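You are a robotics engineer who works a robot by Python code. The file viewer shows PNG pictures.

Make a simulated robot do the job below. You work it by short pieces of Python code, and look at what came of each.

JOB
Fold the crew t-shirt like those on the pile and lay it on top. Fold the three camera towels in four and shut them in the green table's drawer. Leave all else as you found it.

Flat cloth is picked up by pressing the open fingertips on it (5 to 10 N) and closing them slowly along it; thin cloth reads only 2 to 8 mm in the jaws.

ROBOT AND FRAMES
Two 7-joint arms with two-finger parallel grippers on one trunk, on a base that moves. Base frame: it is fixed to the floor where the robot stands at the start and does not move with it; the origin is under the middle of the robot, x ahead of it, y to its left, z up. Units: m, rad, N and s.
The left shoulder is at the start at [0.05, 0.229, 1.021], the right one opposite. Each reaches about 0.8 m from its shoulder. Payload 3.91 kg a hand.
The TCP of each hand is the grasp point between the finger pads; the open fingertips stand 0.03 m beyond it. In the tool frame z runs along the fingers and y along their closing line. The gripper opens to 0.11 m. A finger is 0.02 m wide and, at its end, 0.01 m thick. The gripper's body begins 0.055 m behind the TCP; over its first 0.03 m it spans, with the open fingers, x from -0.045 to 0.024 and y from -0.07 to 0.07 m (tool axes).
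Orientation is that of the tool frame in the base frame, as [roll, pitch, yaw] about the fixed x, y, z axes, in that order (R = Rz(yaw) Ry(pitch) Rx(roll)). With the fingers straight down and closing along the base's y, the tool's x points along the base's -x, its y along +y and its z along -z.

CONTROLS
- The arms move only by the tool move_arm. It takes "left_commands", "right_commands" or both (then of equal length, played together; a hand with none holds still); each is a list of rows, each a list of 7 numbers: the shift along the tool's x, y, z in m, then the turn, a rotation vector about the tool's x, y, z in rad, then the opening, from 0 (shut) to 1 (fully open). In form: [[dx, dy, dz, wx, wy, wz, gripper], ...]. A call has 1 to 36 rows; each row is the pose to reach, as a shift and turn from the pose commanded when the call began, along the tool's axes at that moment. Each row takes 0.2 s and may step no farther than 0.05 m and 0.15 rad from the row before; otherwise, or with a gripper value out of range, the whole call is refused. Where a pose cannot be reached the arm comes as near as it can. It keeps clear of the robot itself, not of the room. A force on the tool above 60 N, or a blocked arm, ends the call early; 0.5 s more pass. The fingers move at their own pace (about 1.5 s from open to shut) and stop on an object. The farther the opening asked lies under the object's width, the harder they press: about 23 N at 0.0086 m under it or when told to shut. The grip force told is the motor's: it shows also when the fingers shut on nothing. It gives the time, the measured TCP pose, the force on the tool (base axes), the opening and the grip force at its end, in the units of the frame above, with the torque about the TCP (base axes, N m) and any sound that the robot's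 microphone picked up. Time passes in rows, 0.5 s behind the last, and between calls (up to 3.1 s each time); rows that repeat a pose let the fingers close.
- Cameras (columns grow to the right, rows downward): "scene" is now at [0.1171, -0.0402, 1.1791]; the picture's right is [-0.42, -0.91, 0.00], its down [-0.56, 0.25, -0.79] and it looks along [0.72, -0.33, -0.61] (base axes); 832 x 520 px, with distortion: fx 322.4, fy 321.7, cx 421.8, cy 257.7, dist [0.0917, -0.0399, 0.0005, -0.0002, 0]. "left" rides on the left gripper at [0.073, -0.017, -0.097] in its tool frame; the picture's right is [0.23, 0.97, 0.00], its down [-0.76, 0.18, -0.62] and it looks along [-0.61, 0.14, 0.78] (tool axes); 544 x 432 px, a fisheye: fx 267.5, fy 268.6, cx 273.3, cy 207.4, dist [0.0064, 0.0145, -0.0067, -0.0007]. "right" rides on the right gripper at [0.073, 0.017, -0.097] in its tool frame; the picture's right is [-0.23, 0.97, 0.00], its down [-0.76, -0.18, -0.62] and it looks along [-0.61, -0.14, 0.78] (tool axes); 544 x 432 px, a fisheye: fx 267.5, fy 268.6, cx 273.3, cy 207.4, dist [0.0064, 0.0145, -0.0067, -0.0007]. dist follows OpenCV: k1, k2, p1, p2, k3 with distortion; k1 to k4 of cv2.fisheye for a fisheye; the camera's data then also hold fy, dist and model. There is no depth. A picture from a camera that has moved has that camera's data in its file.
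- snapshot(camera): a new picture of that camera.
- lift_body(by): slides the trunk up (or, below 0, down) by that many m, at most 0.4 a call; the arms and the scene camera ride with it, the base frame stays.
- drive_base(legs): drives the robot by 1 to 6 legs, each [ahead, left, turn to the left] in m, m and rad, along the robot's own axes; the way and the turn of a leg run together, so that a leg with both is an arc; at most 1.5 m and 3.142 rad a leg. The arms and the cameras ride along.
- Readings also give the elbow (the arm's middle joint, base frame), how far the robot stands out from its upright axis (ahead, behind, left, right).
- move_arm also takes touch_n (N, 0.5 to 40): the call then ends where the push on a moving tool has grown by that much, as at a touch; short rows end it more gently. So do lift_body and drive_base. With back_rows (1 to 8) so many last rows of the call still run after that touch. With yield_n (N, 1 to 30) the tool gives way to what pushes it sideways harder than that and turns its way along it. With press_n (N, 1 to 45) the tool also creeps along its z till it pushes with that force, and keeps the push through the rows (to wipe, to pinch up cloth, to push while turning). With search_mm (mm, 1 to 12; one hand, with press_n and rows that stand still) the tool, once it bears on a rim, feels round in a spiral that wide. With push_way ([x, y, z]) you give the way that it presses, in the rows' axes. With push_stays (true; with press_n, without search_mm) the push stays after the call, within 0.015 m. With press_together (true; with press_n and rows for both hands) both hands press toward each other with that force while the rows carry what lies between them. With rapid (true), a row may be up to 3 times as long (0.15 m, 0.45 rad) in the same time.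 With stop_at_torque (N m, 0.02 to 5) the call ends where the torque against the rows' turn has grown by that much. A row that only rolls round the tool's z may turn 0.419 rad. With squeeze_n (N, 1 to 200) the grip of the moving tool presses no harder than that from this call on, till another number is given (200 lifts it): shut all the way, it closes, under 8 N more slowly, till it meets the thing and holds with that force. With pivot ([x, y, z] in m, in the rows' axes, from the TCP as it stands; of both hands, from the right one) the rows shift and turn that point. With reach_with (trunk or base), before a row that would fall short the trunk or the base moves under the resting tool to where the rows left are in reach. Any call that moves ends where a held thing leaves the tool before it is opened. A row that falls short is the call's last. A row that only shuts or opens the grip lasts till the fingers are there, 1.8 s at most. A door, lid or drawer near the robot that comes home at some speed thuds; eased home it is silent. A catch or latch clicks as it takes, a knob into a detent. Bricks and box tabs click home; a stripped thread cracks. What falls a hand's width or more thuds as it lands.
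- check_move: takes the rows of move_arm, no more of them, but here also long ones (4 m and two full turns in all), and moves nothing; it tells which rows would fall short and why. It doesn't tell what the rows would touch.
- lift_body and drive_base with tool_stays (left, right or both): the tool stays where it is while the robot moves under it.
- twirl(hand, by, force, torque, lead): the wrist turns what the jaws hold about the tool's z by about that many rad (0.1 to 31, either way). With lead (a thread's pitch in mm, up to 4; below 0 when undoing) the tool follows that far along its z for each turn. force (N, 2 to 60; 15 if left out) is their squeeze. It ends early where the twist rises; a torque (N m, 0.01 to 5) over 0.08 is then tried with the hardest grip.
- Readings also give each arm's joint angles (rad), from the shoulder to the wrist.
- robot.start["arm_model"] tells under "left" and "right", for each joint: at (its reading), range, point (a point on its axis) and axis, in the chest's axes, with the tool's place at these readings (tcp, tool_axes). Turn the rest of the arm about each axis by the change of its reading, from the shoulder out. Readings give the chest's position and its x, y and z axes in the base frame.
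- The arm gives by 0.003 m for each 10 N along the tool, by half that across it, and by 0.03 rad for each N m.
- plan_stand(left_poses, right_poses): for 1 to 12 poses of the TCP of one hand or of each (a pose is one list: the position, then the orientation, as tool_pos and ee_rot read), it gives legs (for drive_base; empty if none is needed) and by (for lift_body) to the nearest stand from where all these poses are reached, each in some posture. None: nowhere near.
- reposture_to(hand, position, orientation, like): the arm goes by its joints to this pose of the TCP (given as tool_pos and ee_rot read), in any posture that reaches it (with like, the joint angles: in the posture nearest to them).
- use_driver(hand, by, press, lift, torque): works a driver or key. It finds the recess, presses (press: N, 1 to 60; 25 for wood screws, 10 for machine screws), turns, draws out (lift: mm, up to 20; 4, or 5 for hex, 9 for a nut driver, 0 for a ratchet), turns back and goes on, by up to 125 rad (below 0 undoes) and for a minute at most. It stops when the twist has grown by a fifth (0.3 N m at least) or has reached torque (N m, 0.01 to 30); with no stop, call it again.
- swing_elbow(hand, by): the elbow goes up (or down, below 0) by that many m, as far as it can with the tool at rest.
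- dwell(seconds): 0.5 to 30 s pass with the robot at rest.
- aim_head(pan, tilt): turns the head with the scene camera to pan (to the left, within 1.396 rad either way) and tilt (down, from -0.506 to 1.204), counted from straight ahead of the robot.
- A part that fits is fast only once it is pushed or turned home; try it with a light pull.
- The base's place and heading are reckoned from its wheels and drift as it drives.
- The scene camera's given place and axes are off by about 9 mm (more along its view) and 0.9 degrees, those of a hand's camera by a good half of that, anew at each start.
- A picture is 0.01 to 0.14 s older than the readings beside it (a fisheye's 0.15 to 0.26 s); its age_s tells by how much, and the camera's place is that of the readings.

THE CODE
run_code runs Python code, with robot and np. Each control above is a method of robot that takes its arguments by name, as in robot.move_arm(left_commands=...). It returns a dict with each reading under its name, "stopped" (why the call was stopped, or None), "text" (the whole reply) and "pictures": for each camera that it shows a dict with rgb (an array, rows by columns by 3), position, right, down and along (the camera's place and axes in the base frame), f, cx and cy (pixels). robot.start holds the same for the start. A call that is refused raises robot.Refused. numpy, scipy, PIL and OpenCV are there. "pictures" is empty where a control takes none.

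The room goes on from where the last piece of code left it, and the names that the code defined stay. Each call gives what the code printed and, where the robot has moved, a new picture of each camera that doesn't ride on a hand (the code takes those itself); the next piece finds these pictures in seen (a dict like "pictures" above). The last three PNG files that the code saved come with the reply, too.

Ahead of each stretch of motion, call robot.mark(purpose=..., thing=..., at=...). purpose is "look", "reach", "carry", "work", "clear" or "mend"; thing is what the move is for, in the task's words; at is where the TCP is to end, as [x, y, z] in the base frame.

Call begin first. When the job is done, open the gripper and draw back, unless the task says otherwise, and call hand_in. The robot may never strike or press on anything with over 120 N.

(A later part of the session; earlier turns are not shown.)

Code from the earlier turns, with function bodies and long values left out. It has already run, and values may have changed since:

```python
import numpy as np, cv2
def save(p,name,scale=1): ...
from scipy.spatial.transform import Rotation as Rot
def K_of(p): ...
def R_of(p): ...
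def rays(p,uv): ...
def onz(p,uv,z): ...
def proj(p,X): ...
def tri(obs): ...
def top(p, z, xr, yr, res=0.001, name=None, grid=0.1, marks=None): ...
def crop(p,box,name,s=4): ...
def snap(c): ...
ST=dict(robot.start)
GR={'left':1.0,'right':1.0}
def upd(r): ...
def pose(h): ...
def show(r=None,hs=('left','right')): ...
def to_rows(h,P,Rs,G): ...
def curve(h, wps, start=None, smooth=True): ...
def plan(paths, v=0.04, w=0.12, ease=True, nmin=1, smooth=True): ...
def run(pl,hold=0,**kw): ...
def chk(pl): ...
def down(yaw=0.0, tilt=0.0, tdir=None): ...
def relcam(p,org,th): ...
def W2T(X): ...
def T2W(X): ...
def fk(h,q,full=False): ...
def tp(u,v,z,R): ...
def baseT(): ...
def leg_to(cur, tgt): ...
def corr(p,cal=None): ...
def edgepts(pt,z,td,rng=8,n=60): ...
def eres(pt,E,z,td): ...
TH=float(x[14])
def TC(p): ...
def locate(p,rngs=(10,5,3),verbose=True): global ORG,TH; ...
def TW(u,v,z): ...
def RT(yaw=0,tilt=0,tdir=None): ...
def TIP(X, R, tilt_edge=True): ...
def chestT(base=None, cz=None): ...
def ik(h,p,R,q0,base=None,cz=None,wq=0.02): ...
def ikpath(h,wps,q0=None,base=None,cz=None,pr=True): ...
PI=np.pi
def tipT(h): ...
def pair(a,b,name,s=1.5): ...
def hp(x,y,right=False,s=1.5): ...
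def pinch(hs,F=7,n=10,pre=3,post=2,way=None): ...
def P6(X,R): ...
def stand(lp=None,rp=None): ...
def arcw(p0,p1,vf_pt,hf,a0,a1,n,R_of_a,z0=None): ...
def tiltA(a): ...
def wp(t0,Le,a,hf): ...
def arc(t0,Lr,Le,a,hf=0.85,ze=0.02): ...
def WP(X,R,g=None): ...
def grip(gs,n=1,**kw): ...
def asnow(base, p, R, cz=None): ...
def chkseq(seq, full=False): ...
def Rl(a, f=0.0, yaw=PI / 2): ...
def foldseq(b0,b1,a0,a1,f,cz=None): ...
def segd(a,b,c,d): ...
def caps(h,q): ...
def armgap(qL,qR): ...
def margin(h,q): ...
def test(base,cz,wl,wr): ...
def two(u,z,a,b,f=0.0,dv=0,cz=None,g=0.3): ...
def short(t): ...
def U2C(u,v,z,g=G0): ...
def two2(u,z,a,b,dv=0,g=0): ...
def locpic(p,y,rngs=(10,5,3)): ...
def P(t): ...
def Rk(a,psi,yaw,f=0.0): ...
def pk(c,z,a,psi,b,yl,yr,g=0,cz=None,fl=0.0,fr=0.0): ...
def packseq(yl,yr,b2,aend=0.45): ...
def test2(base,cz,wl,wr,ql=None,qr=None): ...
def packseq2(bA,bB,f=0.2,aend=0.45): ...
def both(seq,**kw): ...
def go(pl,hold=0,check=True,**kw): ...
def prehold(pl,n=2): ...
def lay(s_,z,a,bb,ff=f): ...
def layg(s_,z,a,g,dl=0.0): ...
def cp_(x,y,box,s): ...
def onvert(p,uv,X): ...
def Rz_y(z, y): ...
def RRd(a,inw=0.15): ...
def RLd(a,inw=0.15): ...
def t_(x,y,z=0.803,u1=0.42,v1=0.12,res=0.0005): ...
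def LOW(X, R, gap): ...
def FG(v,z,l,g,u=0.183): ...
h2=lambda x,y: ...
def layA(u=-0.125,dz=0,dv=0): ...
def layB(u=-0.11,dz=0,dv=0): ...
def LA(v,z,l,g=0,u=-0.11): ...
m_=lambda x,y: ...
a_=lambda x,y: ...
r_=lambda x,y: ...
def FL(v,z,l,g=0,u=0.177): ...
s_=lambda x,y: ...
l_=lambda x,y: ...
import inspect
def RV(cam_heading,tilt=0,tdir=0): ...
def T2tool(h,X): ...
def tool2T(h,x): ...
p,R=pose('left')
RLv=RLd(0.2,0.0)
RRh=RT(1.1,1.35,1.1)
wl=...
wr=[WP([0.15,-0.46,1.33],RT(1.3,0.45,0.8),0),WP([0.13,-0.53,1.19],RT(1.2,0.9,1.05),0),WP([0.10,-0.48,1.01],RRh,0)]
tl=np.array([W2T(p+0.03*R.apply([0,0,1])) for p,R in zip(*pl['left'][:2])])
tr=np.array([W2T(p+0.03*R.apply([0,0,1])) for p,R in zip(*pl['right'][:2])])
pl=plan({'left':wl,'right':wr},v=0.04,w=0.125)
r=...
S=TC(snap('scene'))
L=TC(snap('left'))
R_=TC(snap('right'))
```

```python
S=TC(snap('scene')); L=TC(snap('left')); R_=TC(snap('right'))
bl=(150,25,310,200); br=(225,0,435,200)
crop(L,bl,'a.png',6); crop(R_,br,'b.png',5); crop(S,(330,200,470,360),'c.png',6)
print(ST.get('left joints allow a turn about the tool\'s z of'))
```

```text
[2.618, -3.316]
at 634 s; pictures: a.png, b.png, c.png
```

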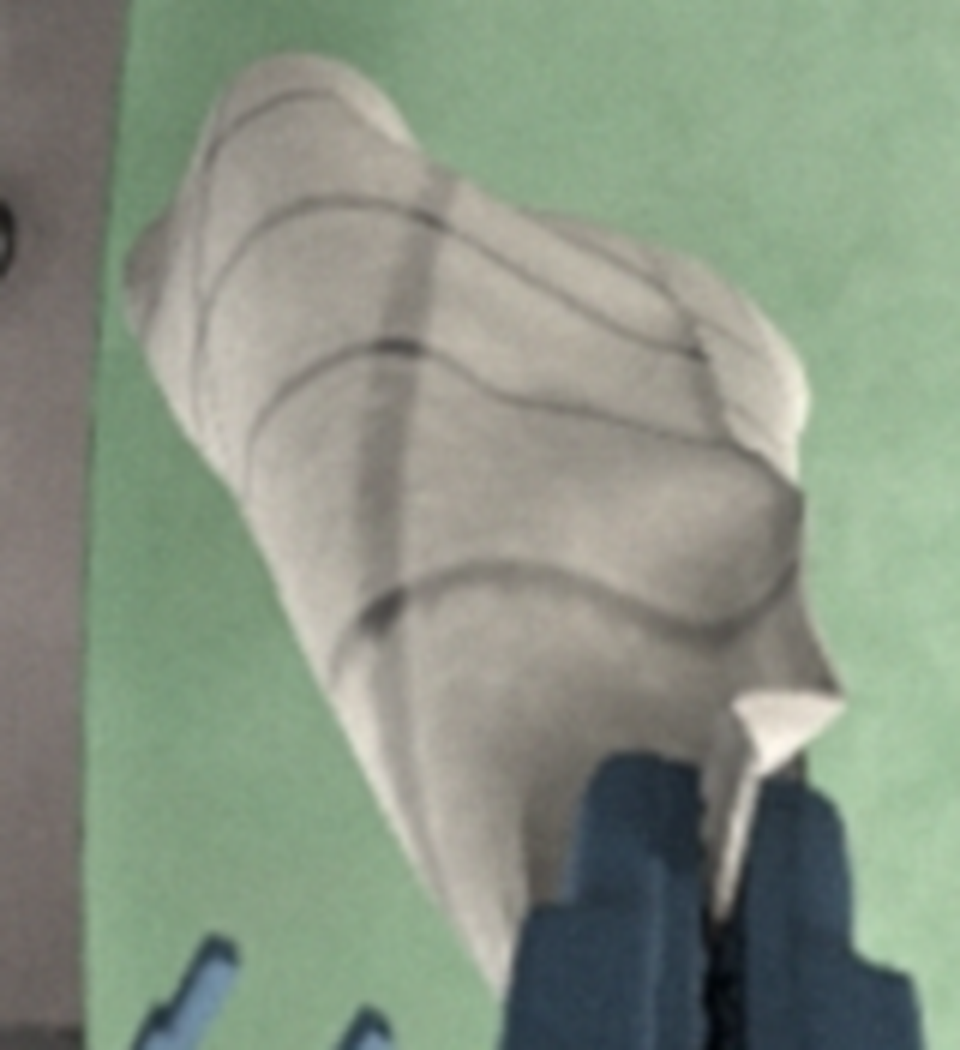

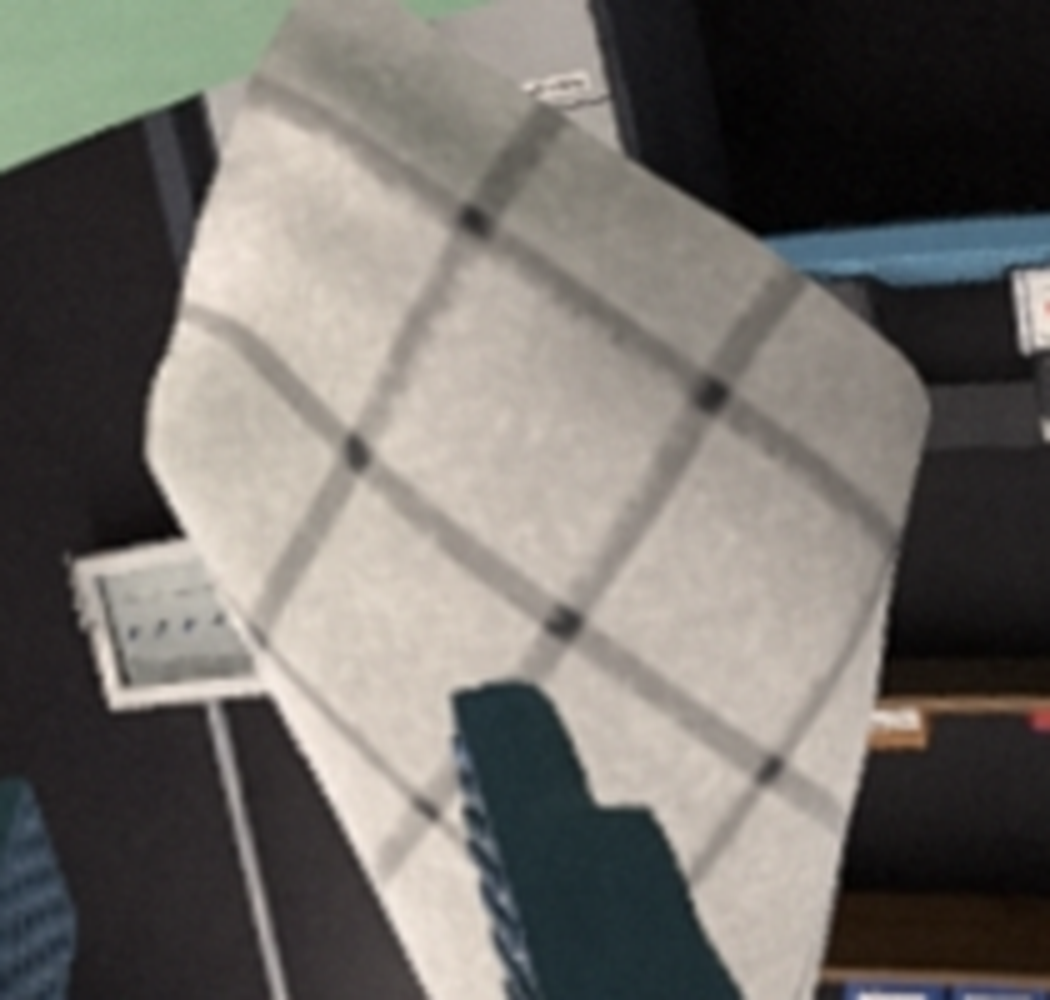

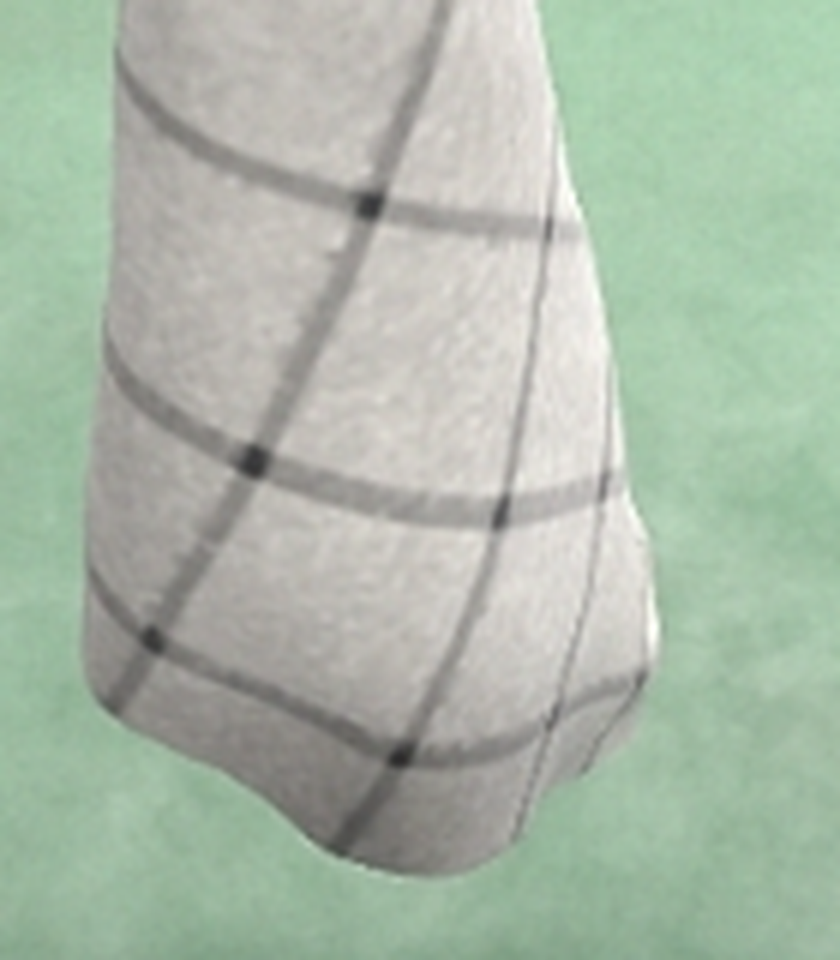

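```python
RLk=RT(-0.43+PI,1.5,-0.43)
for tipk in ([0.25,-0.31,1.30],[0.28,-0.32,1.30],[0.25,-0.31,1.28]):
    wl=[WP([0.17,-0.26,1.285],RT(0.9+PI,0.5,0.45),0),WP([0.22,-0.28,1.29],RT(0.2+PI,1.0,0.1),0),WP(tipk,RLk,0)]
    pl=plan({'left':wl},v=0.04,w=0.125)
    q=np.array(ST['left_joint angles'])
    for p,R in zip(*pl['left'][:2]): q,e,pts=ik('left',p,R,q)
    print(tipk,len(pl['left'][0]),short(chk(pl)),q.round(2),round(e,4))
```

```text
[0.25, -0.31, 1.3] 20 every row is in reach [ 1.87  0.7  -1.69  2.17  0.27 -1.02 -1.54] 0.0
[0.28, -0.32, 1.3] 20 every row is in reach [ 1.84  0.64 -1.69  2.05  0.26 -0.96 -1.55] 0.0
[0.25, -0.31, 1.28] 20 every row is in reach [ 1.83  0.7  -1.72  2.19  0.2  -1.03 -1.5 ] 0.0
at 636 s; pictures: scene
```

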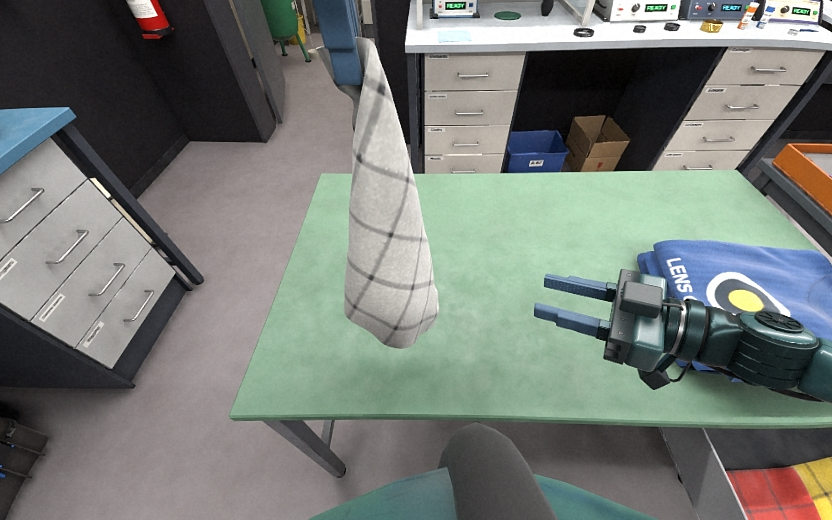

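```python
wl=[WP([0.17,-0.26,1.285],RT(0.9+PI,0.5,0.45),0),WP([0.22,-0.275,1.29],RT(0.2+PI,1.0,0.1),0),WP([0.255,-0.30,1.30],RLk,0)]
pl=plan({'left':wl},v=0.04,w=0.125)
robot.mark(purpose='work',thing='white camera towel',at=list(map(float,TIP([0.255,-0.30,1.30],RLk))))
r=go(pl); show(r,('left',)); upd(robot.dwell(seconds=1.0))
S=TC(snap('scene')); L=TC(snap('left')); R_=TC(snap('right'))
crop(S,(280,0,600,360),'a.png',3); pair(L,R_,'b.png',1.6)
```

```text
t 640.8 stopped: None base [0.4237, 0.2396, -0.109] chest [0.4238, 0.2382, 1.2606]
  left [0.9475, 0.2305, 1.3026] [-3.135, -1.501, -0.546] F [0.1, 0.1, -0.5] gap 0.002 gf 22.8 q [2.016, 0.7, -1.859, 2.164, 0.246, -0.951, -1.403]
at 642 s; pictures: scene, a.png, b.png
```

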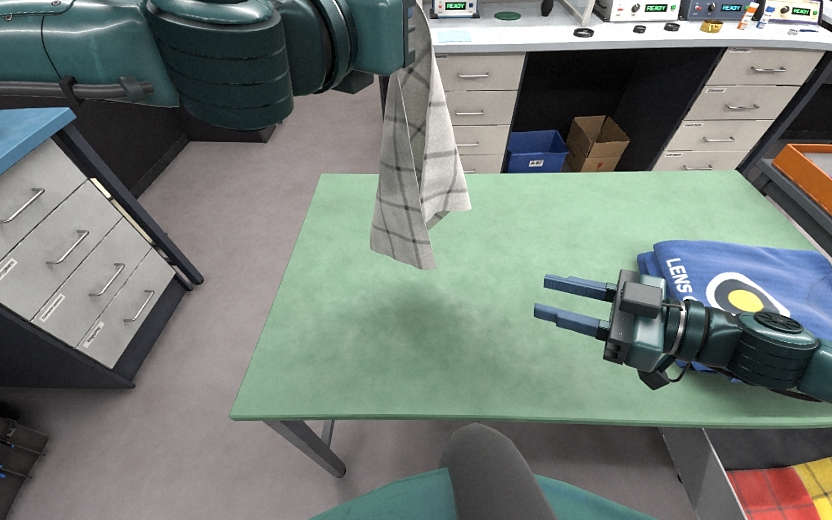

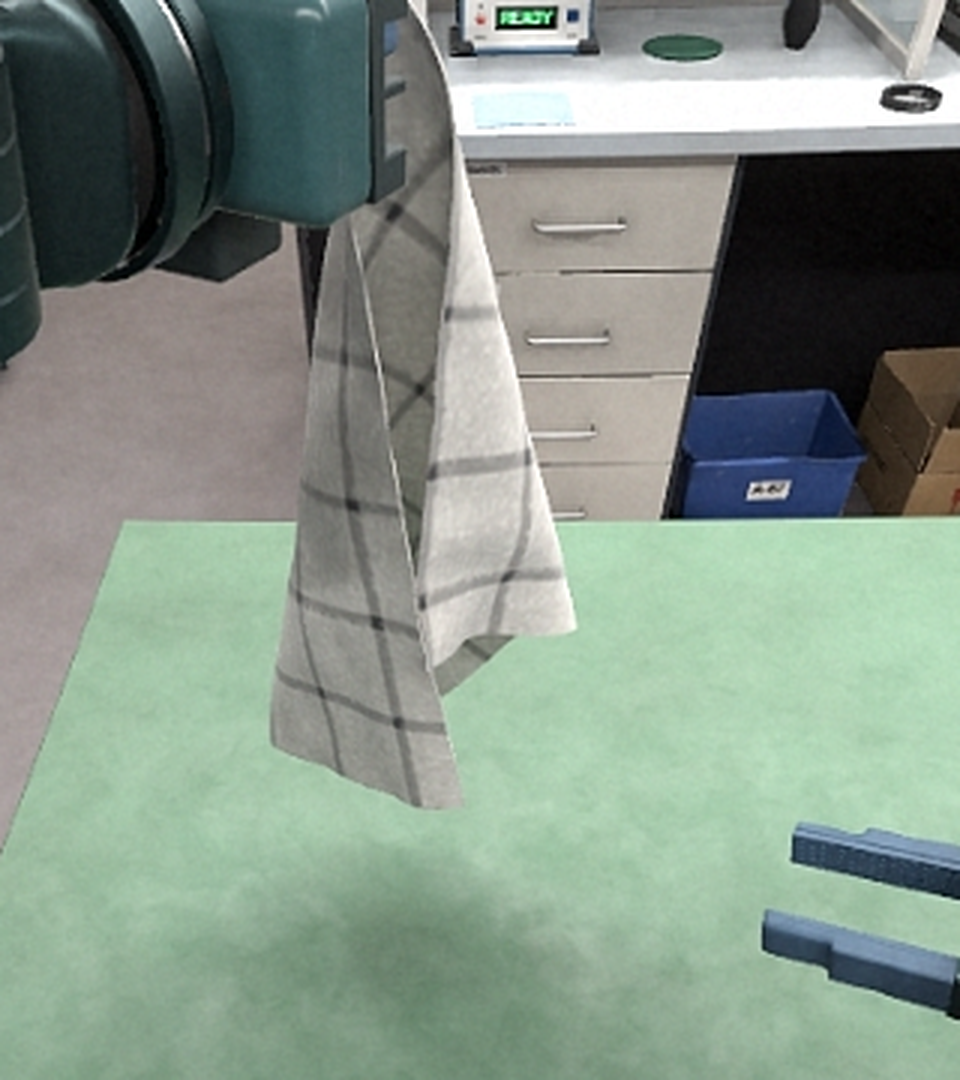

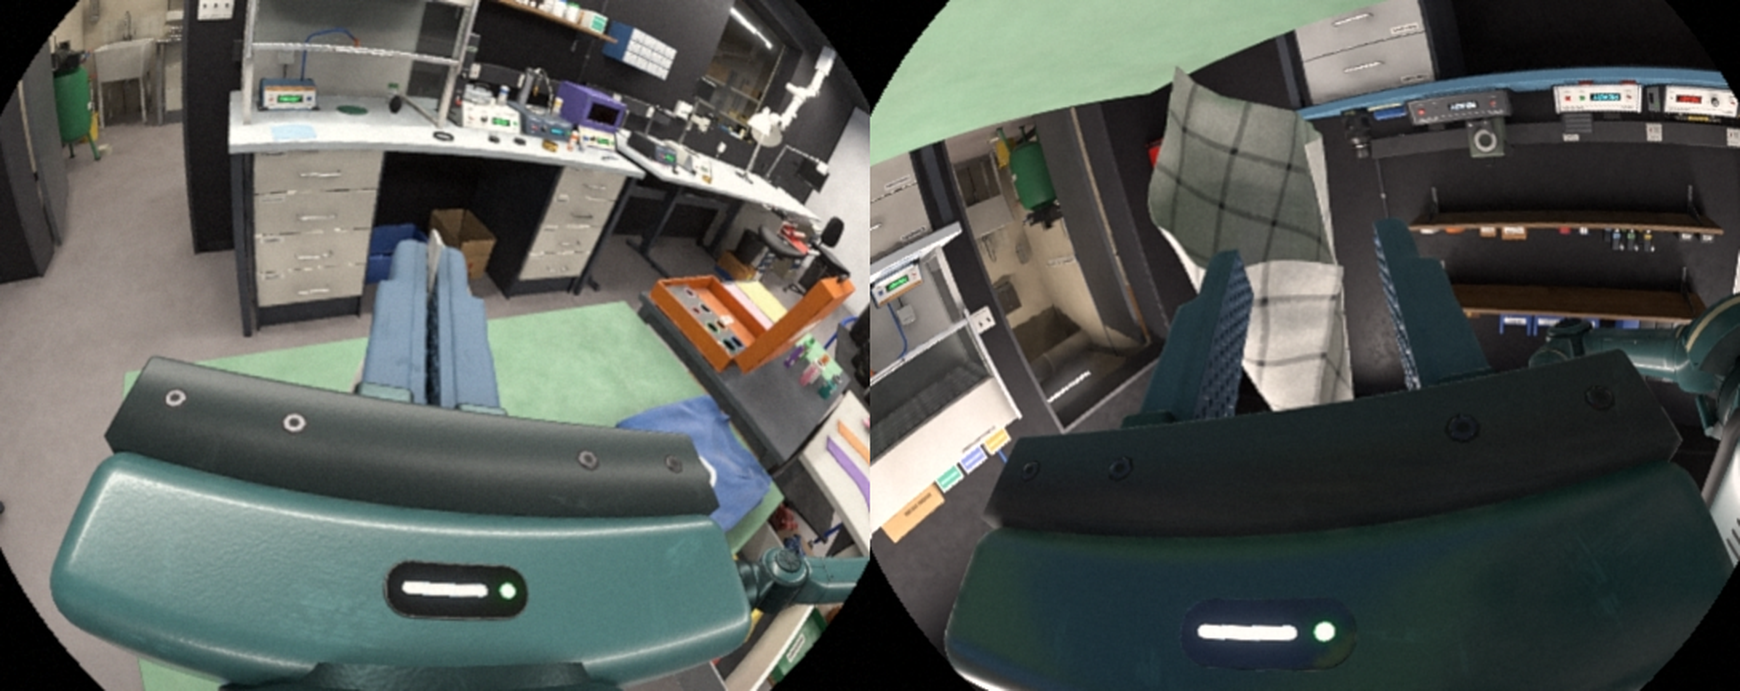

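```python
S=TC(snap('scene')); R_=TC(snap('right'))
bs=(360,175,480,280); br=(225,50,320,200)
crop(S,bs,'a.png',9); crop(R_,br,'b.png',7)
```

```text
at 645 s; pictures: a.png, b.png
```

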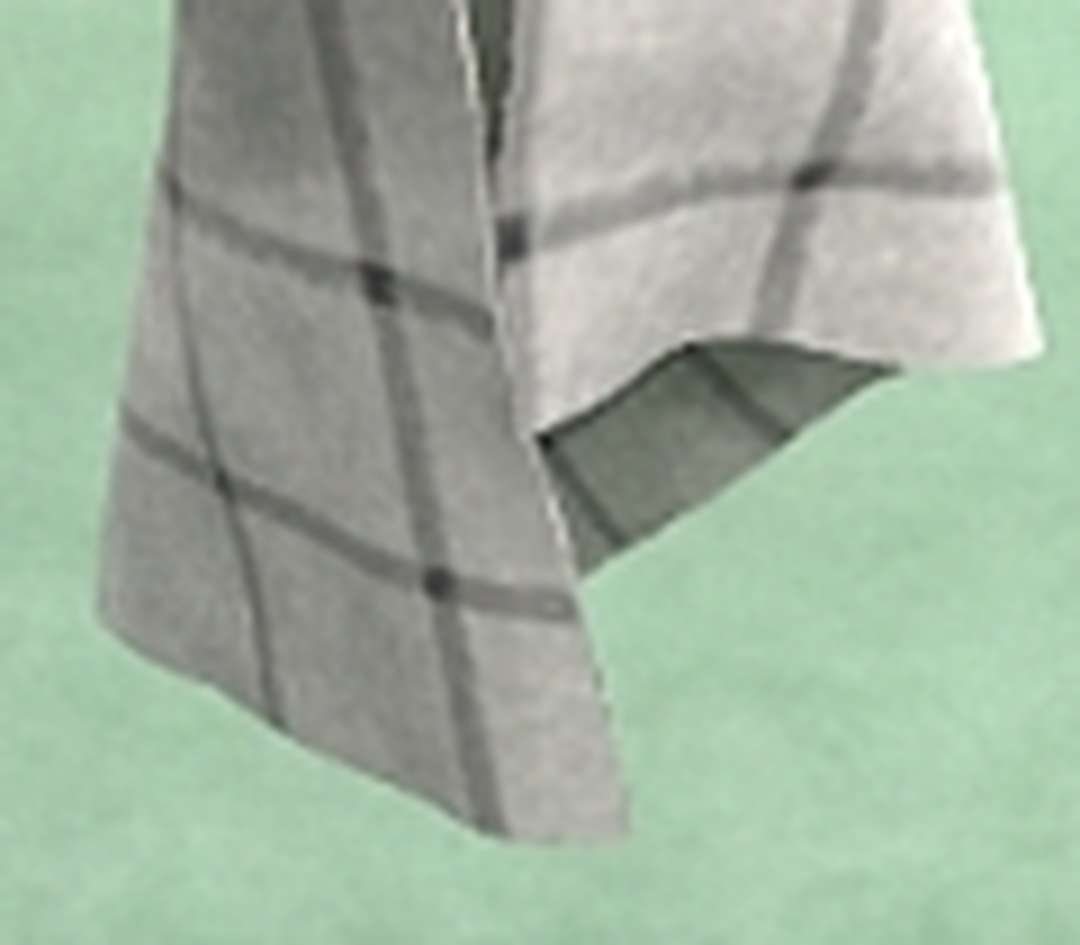

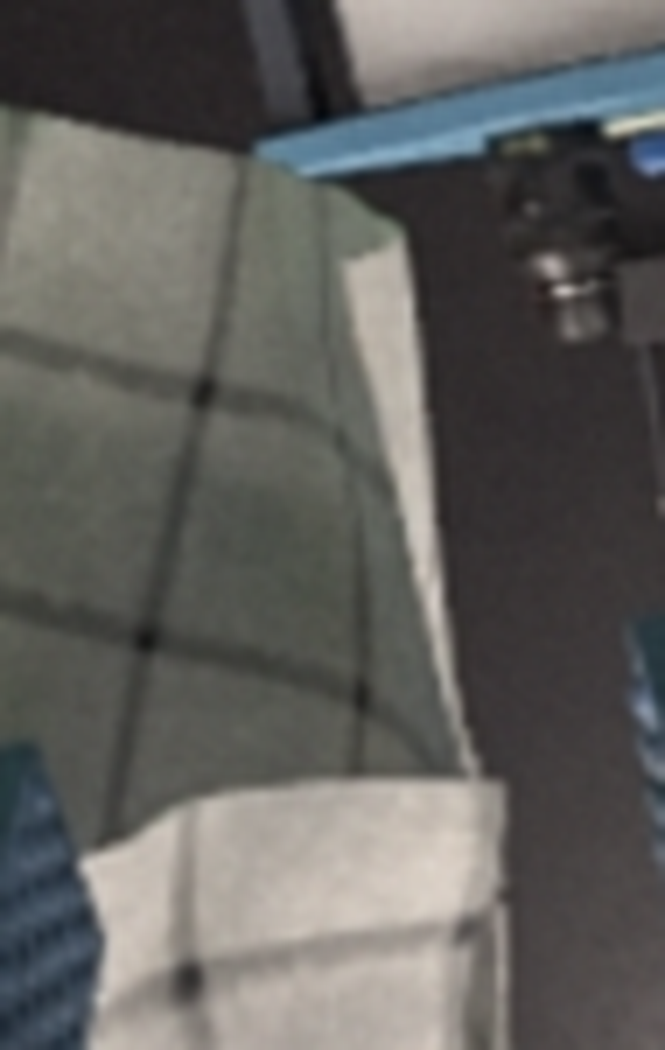

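```python
pts_={'B':((628,836),(345,262)),'B3':((495,835),(402,238)),'E1':((575,610),(395,500)),'E2':((495,328),(470,775)),'K1':((437,582),(432,500)),'A9':((280,728),(325,187)),'Dg':((812,175),(187,982)),'D0':((510,240),(465,932))}
Q={}
for k,(a,b) in pts_.items():
    X,e=tri([(S,cp_(*a,bs,9)),(R_,cp_(*b,br,7))]); Q[k]=X; print(k,X.round(3),np.round(e,4))
for a,b in [('B','B3'),('B','E1'),('E1','E2'),('E1','K1'),('B3','A9')]:
    d=Q[b]-Q[a]; print(a,b,np.linalg.norm(d).round(3),'heading',np.arctan2(d[1],d[0]).round(2),'elev',np.arcsin(d[2]/np.linalg.norm(d)).round(2))
print(tipT('left'),tipT('right'))
```

```text
B [ 0.176 -0.332  0.969] [0.0037 0.0037]
B3 [ 0.178 -0.307  0.966] [0.0034 0.0034]
E1 [ 0.187 -0.32   1.013] [0.0076 0.0076]
E2 [ 0.194 -0.305  1.071] [0.0096 0.0096]
K1 [ 0.192 -0.296  1.017] [0.0062 0.0062]
A9 [ 0.217 -0.262  0.952] [0.0037 0.0037]
Dg [ 0.224 -0.36   1.084] [0.0047 0.0047]
D0 [ 0.194 -0.311  1.095] [0.0039 0.0039]
B B3 0.025 heading 1.49 elev -0.09
B E1 0.047 heading 0.81 elev 1.22
E1 E2 0.06 heading 1.12 elev 1.3
E1 K1 0.025 heading 1.36 elev 0.14
B3 A9 0.061 heading 0.86 elev -0.23
[ 0.2550803  -0.30001135  1.30070781] [ 0.0981655  -0.48067037  1.01044254]
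at 645 s; pictures: none, as the robot has not moved
```

```python
RR3=RT(1.25,1.38,1.25); Xg=np.array([0.185,-0.303,0.982]); zt=Rot.from_euler('z',-TH).apply(RR3.apply([0,0,1]))
robot.mark(purpose='reach',thing='white camera towel',at=list(map(float,TIP(Xg,RR3))))
pl=plan({'right':[WP(Xg-0.10*zt,RR3,0.4),WP(Xg-0.05*zt,RR3,0.4)]},v=0.03,w=0.1)
r=go(pl); show(r,('right',))
S=TC(snap('scene')); R_=TC(snap('right'))
bs=(380,200,510,320); br=(190,60,360,230)
crop(S,bs,'a.png',8); crop(R_,br,'b.png',6)
```

```text
t 646.9 stopped: None base [0.4237, 0.2396, -0.109] chest [0.4237, 0.2383, 1.2596]
  right [0.8705, 0.1486, 0.9968] [-3.135, 1.377, -1.99] F [0.4, -0.3, -0.1] gap 0.0442 gf 0.1 q [0.651, 0.805, -1.124, 1.794, 2.283, -0.361, -1.414]
at 647 s; pictures: scene, a.png, b.png
```

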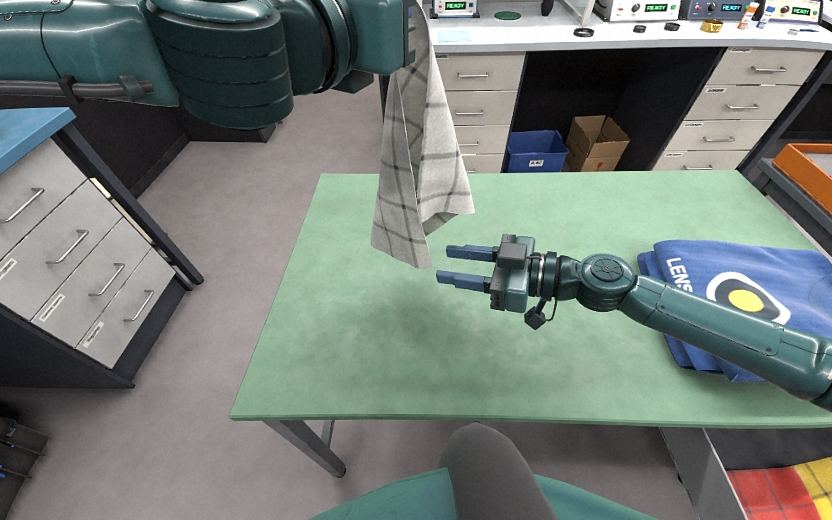

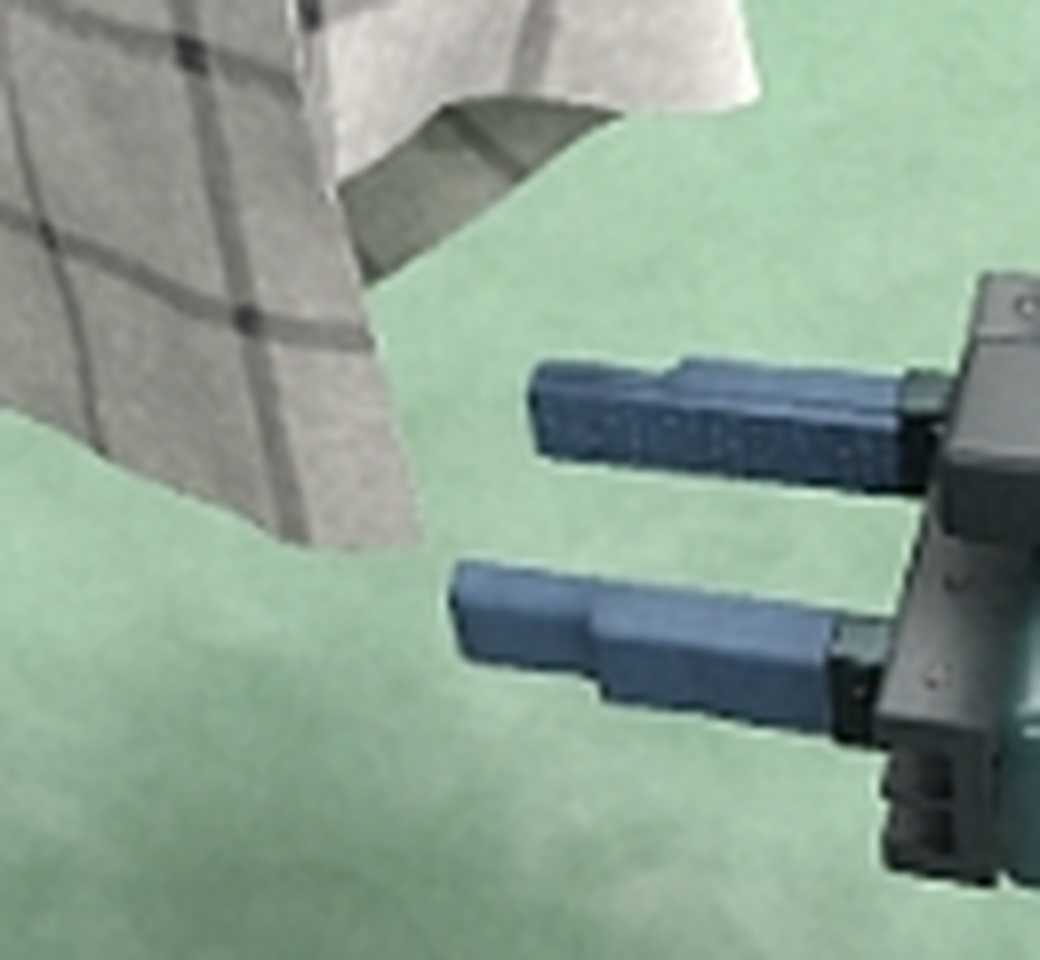

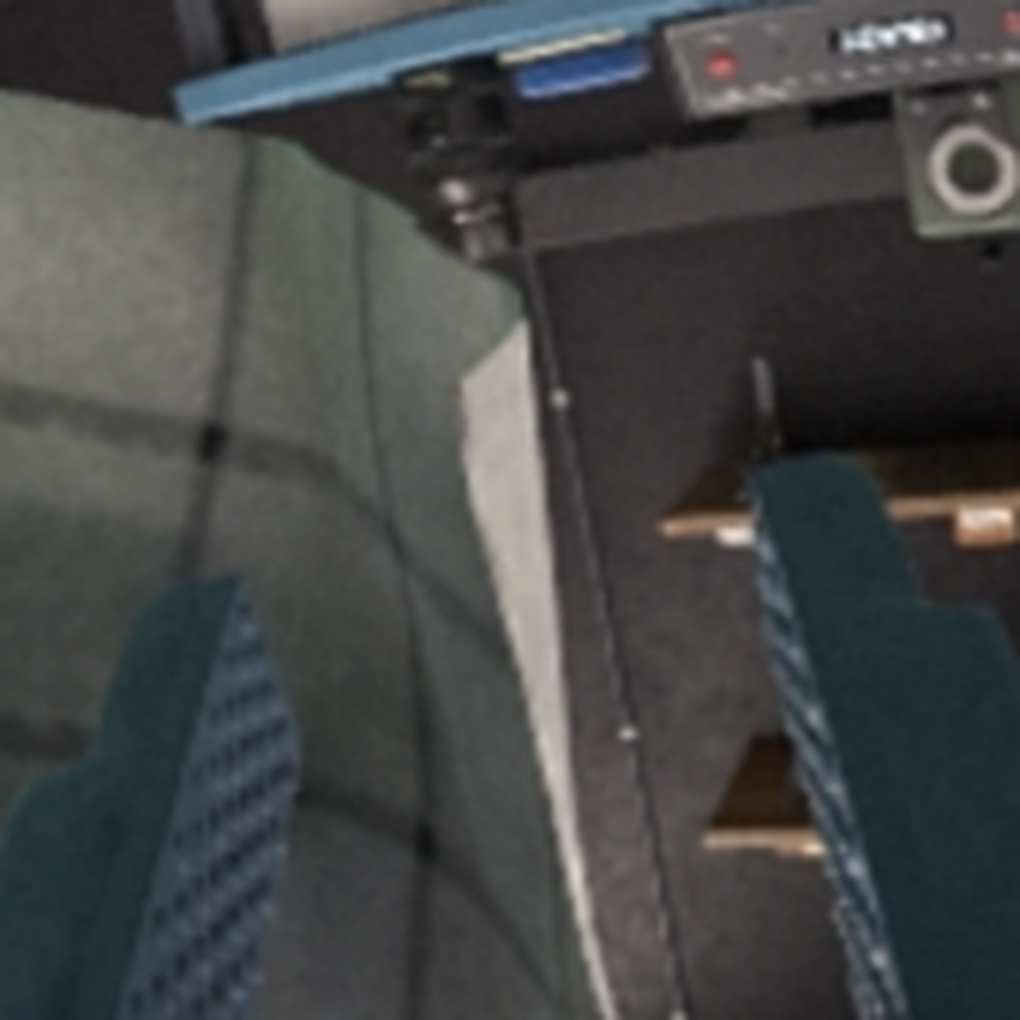

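```python
g=ST['right_finger_gap']/2
# where the model puts the fingertips vs. where they are seen
for x in ([-0.01,-g,0.03],[0.01,-g,0.03],[-0.01,g,0.03],[0.01,g,0.03]):
    uv=proj(S,tool2T('right',x))[0]; ul=proj(R_,tool2T('right',x))[0]
    print(x,((uv-bs[:2]+0.5)*8).round(0),((ul-br[:2]+0.5)*6).round(0))
for k,a,b in [('B',(420,545),(462,385)),('B3',(298,543),(527,315)),('E1',(372,338),(515,680))]:
    X,e=tri([(S,cp_(*a,bs,8)),(R_,cp_(*b,br,6))]); print(k,X.round(3),np.round(e,4),T2tool('right',X).round(3))
for k,a,b in [('far finger top',(527,388),(298,745)),('far finger bottom',(541,456),(240,577))]:
    X,e=tri([(S,cp_(*a,bs,8)),(R_,cp_(*b,br,6))]); print(k,X.round(3),np.round(e,4),T2tool('right',X).round(3))
```

```text
[-0.01, -0.0221, 0.03] [505. 400.] [303. 792.]
[0.01, -0.0221, 0.03] [519. 468.] [239. 616.]
[-0.01, 0.0221, 0.03] [439. 561.] [756. 704.]
[0.01, 0.0221, 0.03] [456. 627.] [723. 514.]
B [ 0.175 -0.337  0.97 ] [0.0027 0.0027] [ 0.018 -0.001  0.048]
B3 [ 0.177 -0.311  0.967] [0.0027 0.0027] [0.016 0.005 0.073]
E1 [ 0.188 -0.323  1.011] [0.0089 0.0089] [-0.025 -0.01   0.057]
far finger top [ 0.192 -0.357  0.998] [0.004 0.004] [-0.007 -0.024  0.029]
far finger bottom [ 0.19  -0.361  0.98 ] [0.0037 0.0037] [ 0.012 -0.023  0.028]
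at 647 s; pictures: none, as the robot has not moved
```

```python
p,R=pose('right')
pl=plan({'right':[(p+R.apply([-0.001,0.001,0.03]),R,0.33),(p+R.apply([-0.001,0.002,0.048]),R,0.2)]},v=0.014,ease=False)
r=go(pl); r=grip({'right':0.0}); show(r,('right',))
S=TC(snap('scene')); R_=TC(snap('right'))
crop(S,(370,200,500,320),'a.png',8); crop(R_,br,'b.png',5); print(np.linalg.norm(tipT('left')-tipT('right')))
```

```text
t 649.9 stopped: None base [0.4237, 0.2396, -0.109] chest [0.4238, 0.2383, 1.2597]
  right [0.8888, 0.1921, 0.9881] [-3.128, 1.375, -1.983] F [0.3, -0.1, -0.1] gap 0.002 gf 22.5 q [0.728, 0.675, -1.215, 1.707, 2.229, -0.297, -1.365]
0.3261663089996418
at 650 s; pictures: scene, a.png, b.png
```

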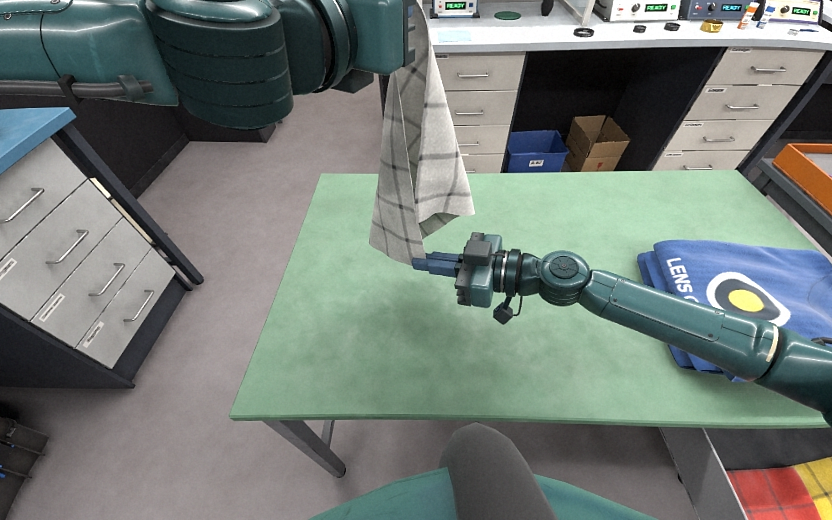

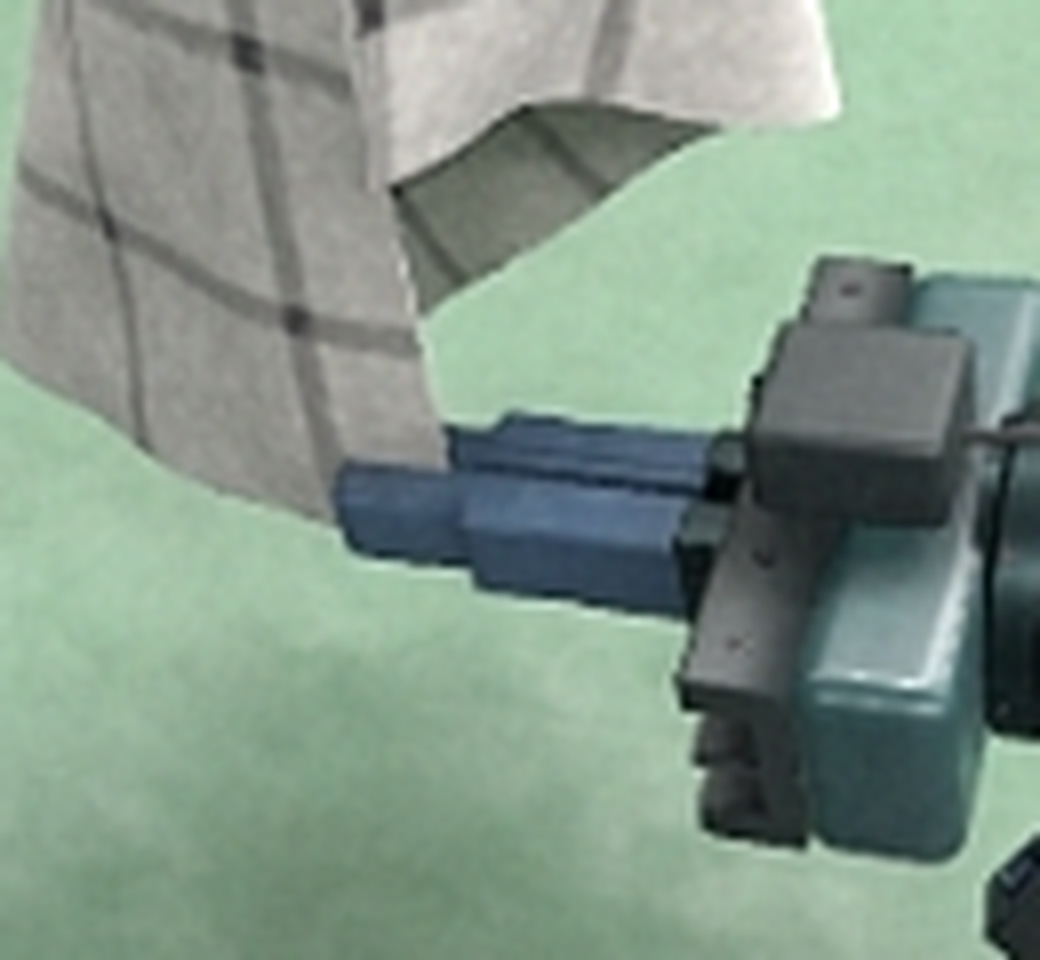

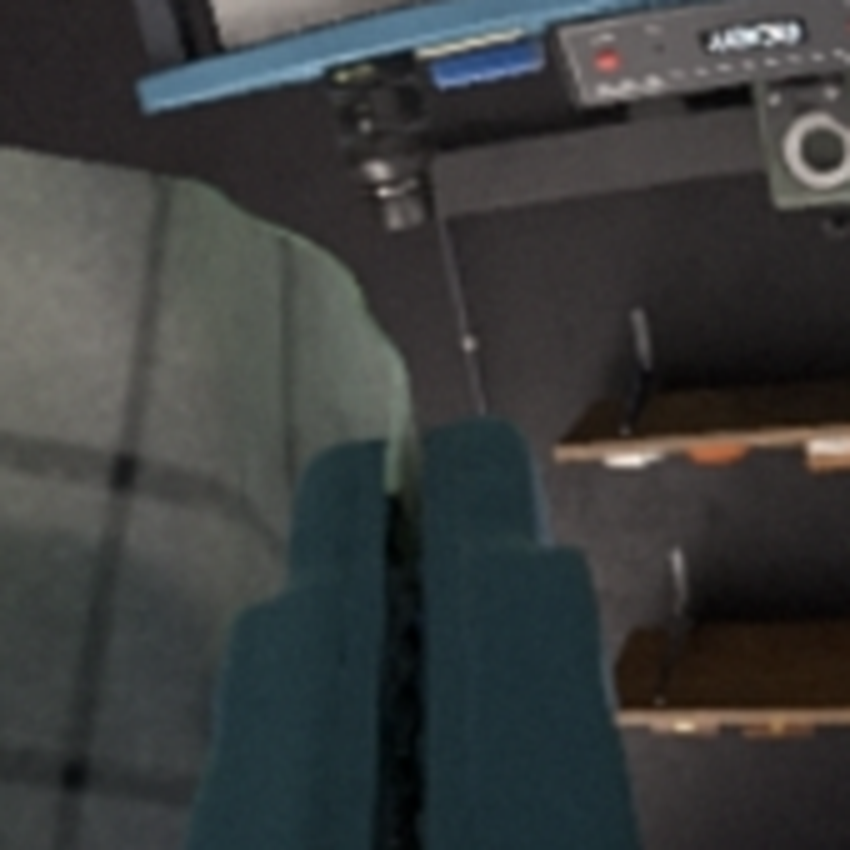

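```python
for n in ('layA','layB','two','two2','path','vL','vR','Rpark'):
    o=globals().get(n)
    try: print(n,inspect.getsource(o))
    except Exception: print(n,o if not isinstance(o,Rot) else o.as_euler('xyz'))
```

```text
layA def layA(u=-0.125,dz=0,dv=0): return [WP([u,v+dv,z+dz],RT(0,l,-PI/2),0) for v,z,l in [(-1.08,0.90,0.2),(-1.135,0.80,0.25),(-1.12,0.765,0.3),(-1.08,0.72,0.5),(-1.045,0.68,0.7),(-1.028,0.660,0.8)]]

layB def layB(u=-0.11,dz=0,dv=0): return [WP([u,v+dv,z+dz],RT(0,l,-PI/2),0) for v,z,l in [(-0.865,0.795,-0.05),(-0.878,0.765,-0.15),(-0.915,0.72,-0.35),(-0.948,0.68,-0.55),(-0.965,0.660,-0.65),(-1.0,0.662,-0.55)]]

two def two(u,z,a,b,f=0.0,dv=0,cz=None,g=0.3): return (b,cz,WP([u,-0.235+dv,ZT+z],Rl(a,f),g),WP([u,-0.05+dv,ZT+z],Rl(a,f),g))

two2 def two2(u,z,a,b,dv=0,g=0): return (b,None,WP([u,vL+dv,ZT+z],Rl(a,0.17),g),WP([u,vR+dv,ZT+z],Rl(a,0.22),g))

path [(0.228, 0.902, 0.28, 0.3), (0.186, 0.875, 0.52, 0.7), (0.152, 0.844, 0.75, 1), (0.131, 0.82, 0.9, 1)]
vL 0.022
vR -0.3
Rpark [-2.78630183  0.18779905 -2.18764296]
at 650 s; pictures: none, as the robot has not moved
```

```python
def cd(c,d,hl):
    d=np.array(d,float); d/=np.linalg.norm(d); return np.array(c)+hl*d,np.array(c)-hl*d
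vL,vR=0.022,-0.298; IL,IR=-0.12,0.18
a1,b1=cd([0.195,-0.265,1.16],[0.16,0.42,0.89],0.154); a2,b2=cd([0.145,-0.205,1.155],[0.07,0.84,0.53],0.152)
wl=[WP(a1,RT(0.2+PI,1.05,0.15),0),WP(a2,RT(0.9+PI,0.55,0.65),0),WP([0.10,vL,1.104],RLd(0,IL),0)]
wr=[WP(b1,RT(1.35,0.98,1.35),0),WP(b2,RT(1.47,0.58,1.45),0),WP([0.10,vR,1.10],RRd(0,IR),0)]
pl=plan({'left':wl,'right':wr},v=0.035,w=0.125)
tl=np.array([W2T(p+0.03*R.apply([0,0,1])) for p,R in zip(*pl['left'][:2])]); tr=np.array([W2T(p+0.03*R.apply([0,0,1])) for p,R in zip(*pl['right'][:2])])
dd=np.linalg.norm(tl-tr,axis=1); print(dd.round(3)); t=chk(pl); print(short(t))
if t.startswith('every') and dd.max()<0.327:
    robot.mark(purpose='work',thing='white camera towel',at=list(map(float,TIP([0.10,vR,1.10],RRd(0,IR)))))
    r=go(pl); show(r); upd(robot.dwell(seconds=0.5))
    S=TC(snap('scene')); L=TC(snap('left')); R_=TC(snap('right'))
    crop(S,(100,80,480,430),'a.png',3); pair(L,R_,'b.png',1.6)
```

```text
[0.324 0.32  0.316 0.313 0.31  0.308 0.307 0.304 0.301 0.299 0.299 0.3
 0.304 0.308 0.31  0.311 0.313 0.315 0.318 0.32 ]
every row is in reach
t 654.9 stopped: None base [0.4237, 0.2396, -0.109] chest [0.424, 0.2382, 1.2603]
  left [0.854, 0.5488, 1.1334] [-3.141, -0.122, 1.463] F [0.1, -0.2, -0.3] gap 0.002 gf 23.0 q [2.033, 1.236, -1.908, 1.991, 1.656, -1.686, -0.852]
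  right [0.8184, 0.228, 1.1304] [-3.14, 0.182, -1.677] F [0.2, -0.4, -0.2] gap 0.002 gf 22.9 q [2.115, 0.222, -1.988, 1.785, 2.1, -1.04, -0.222]
at 655 s; pictures: scene, a.png, b.png
```

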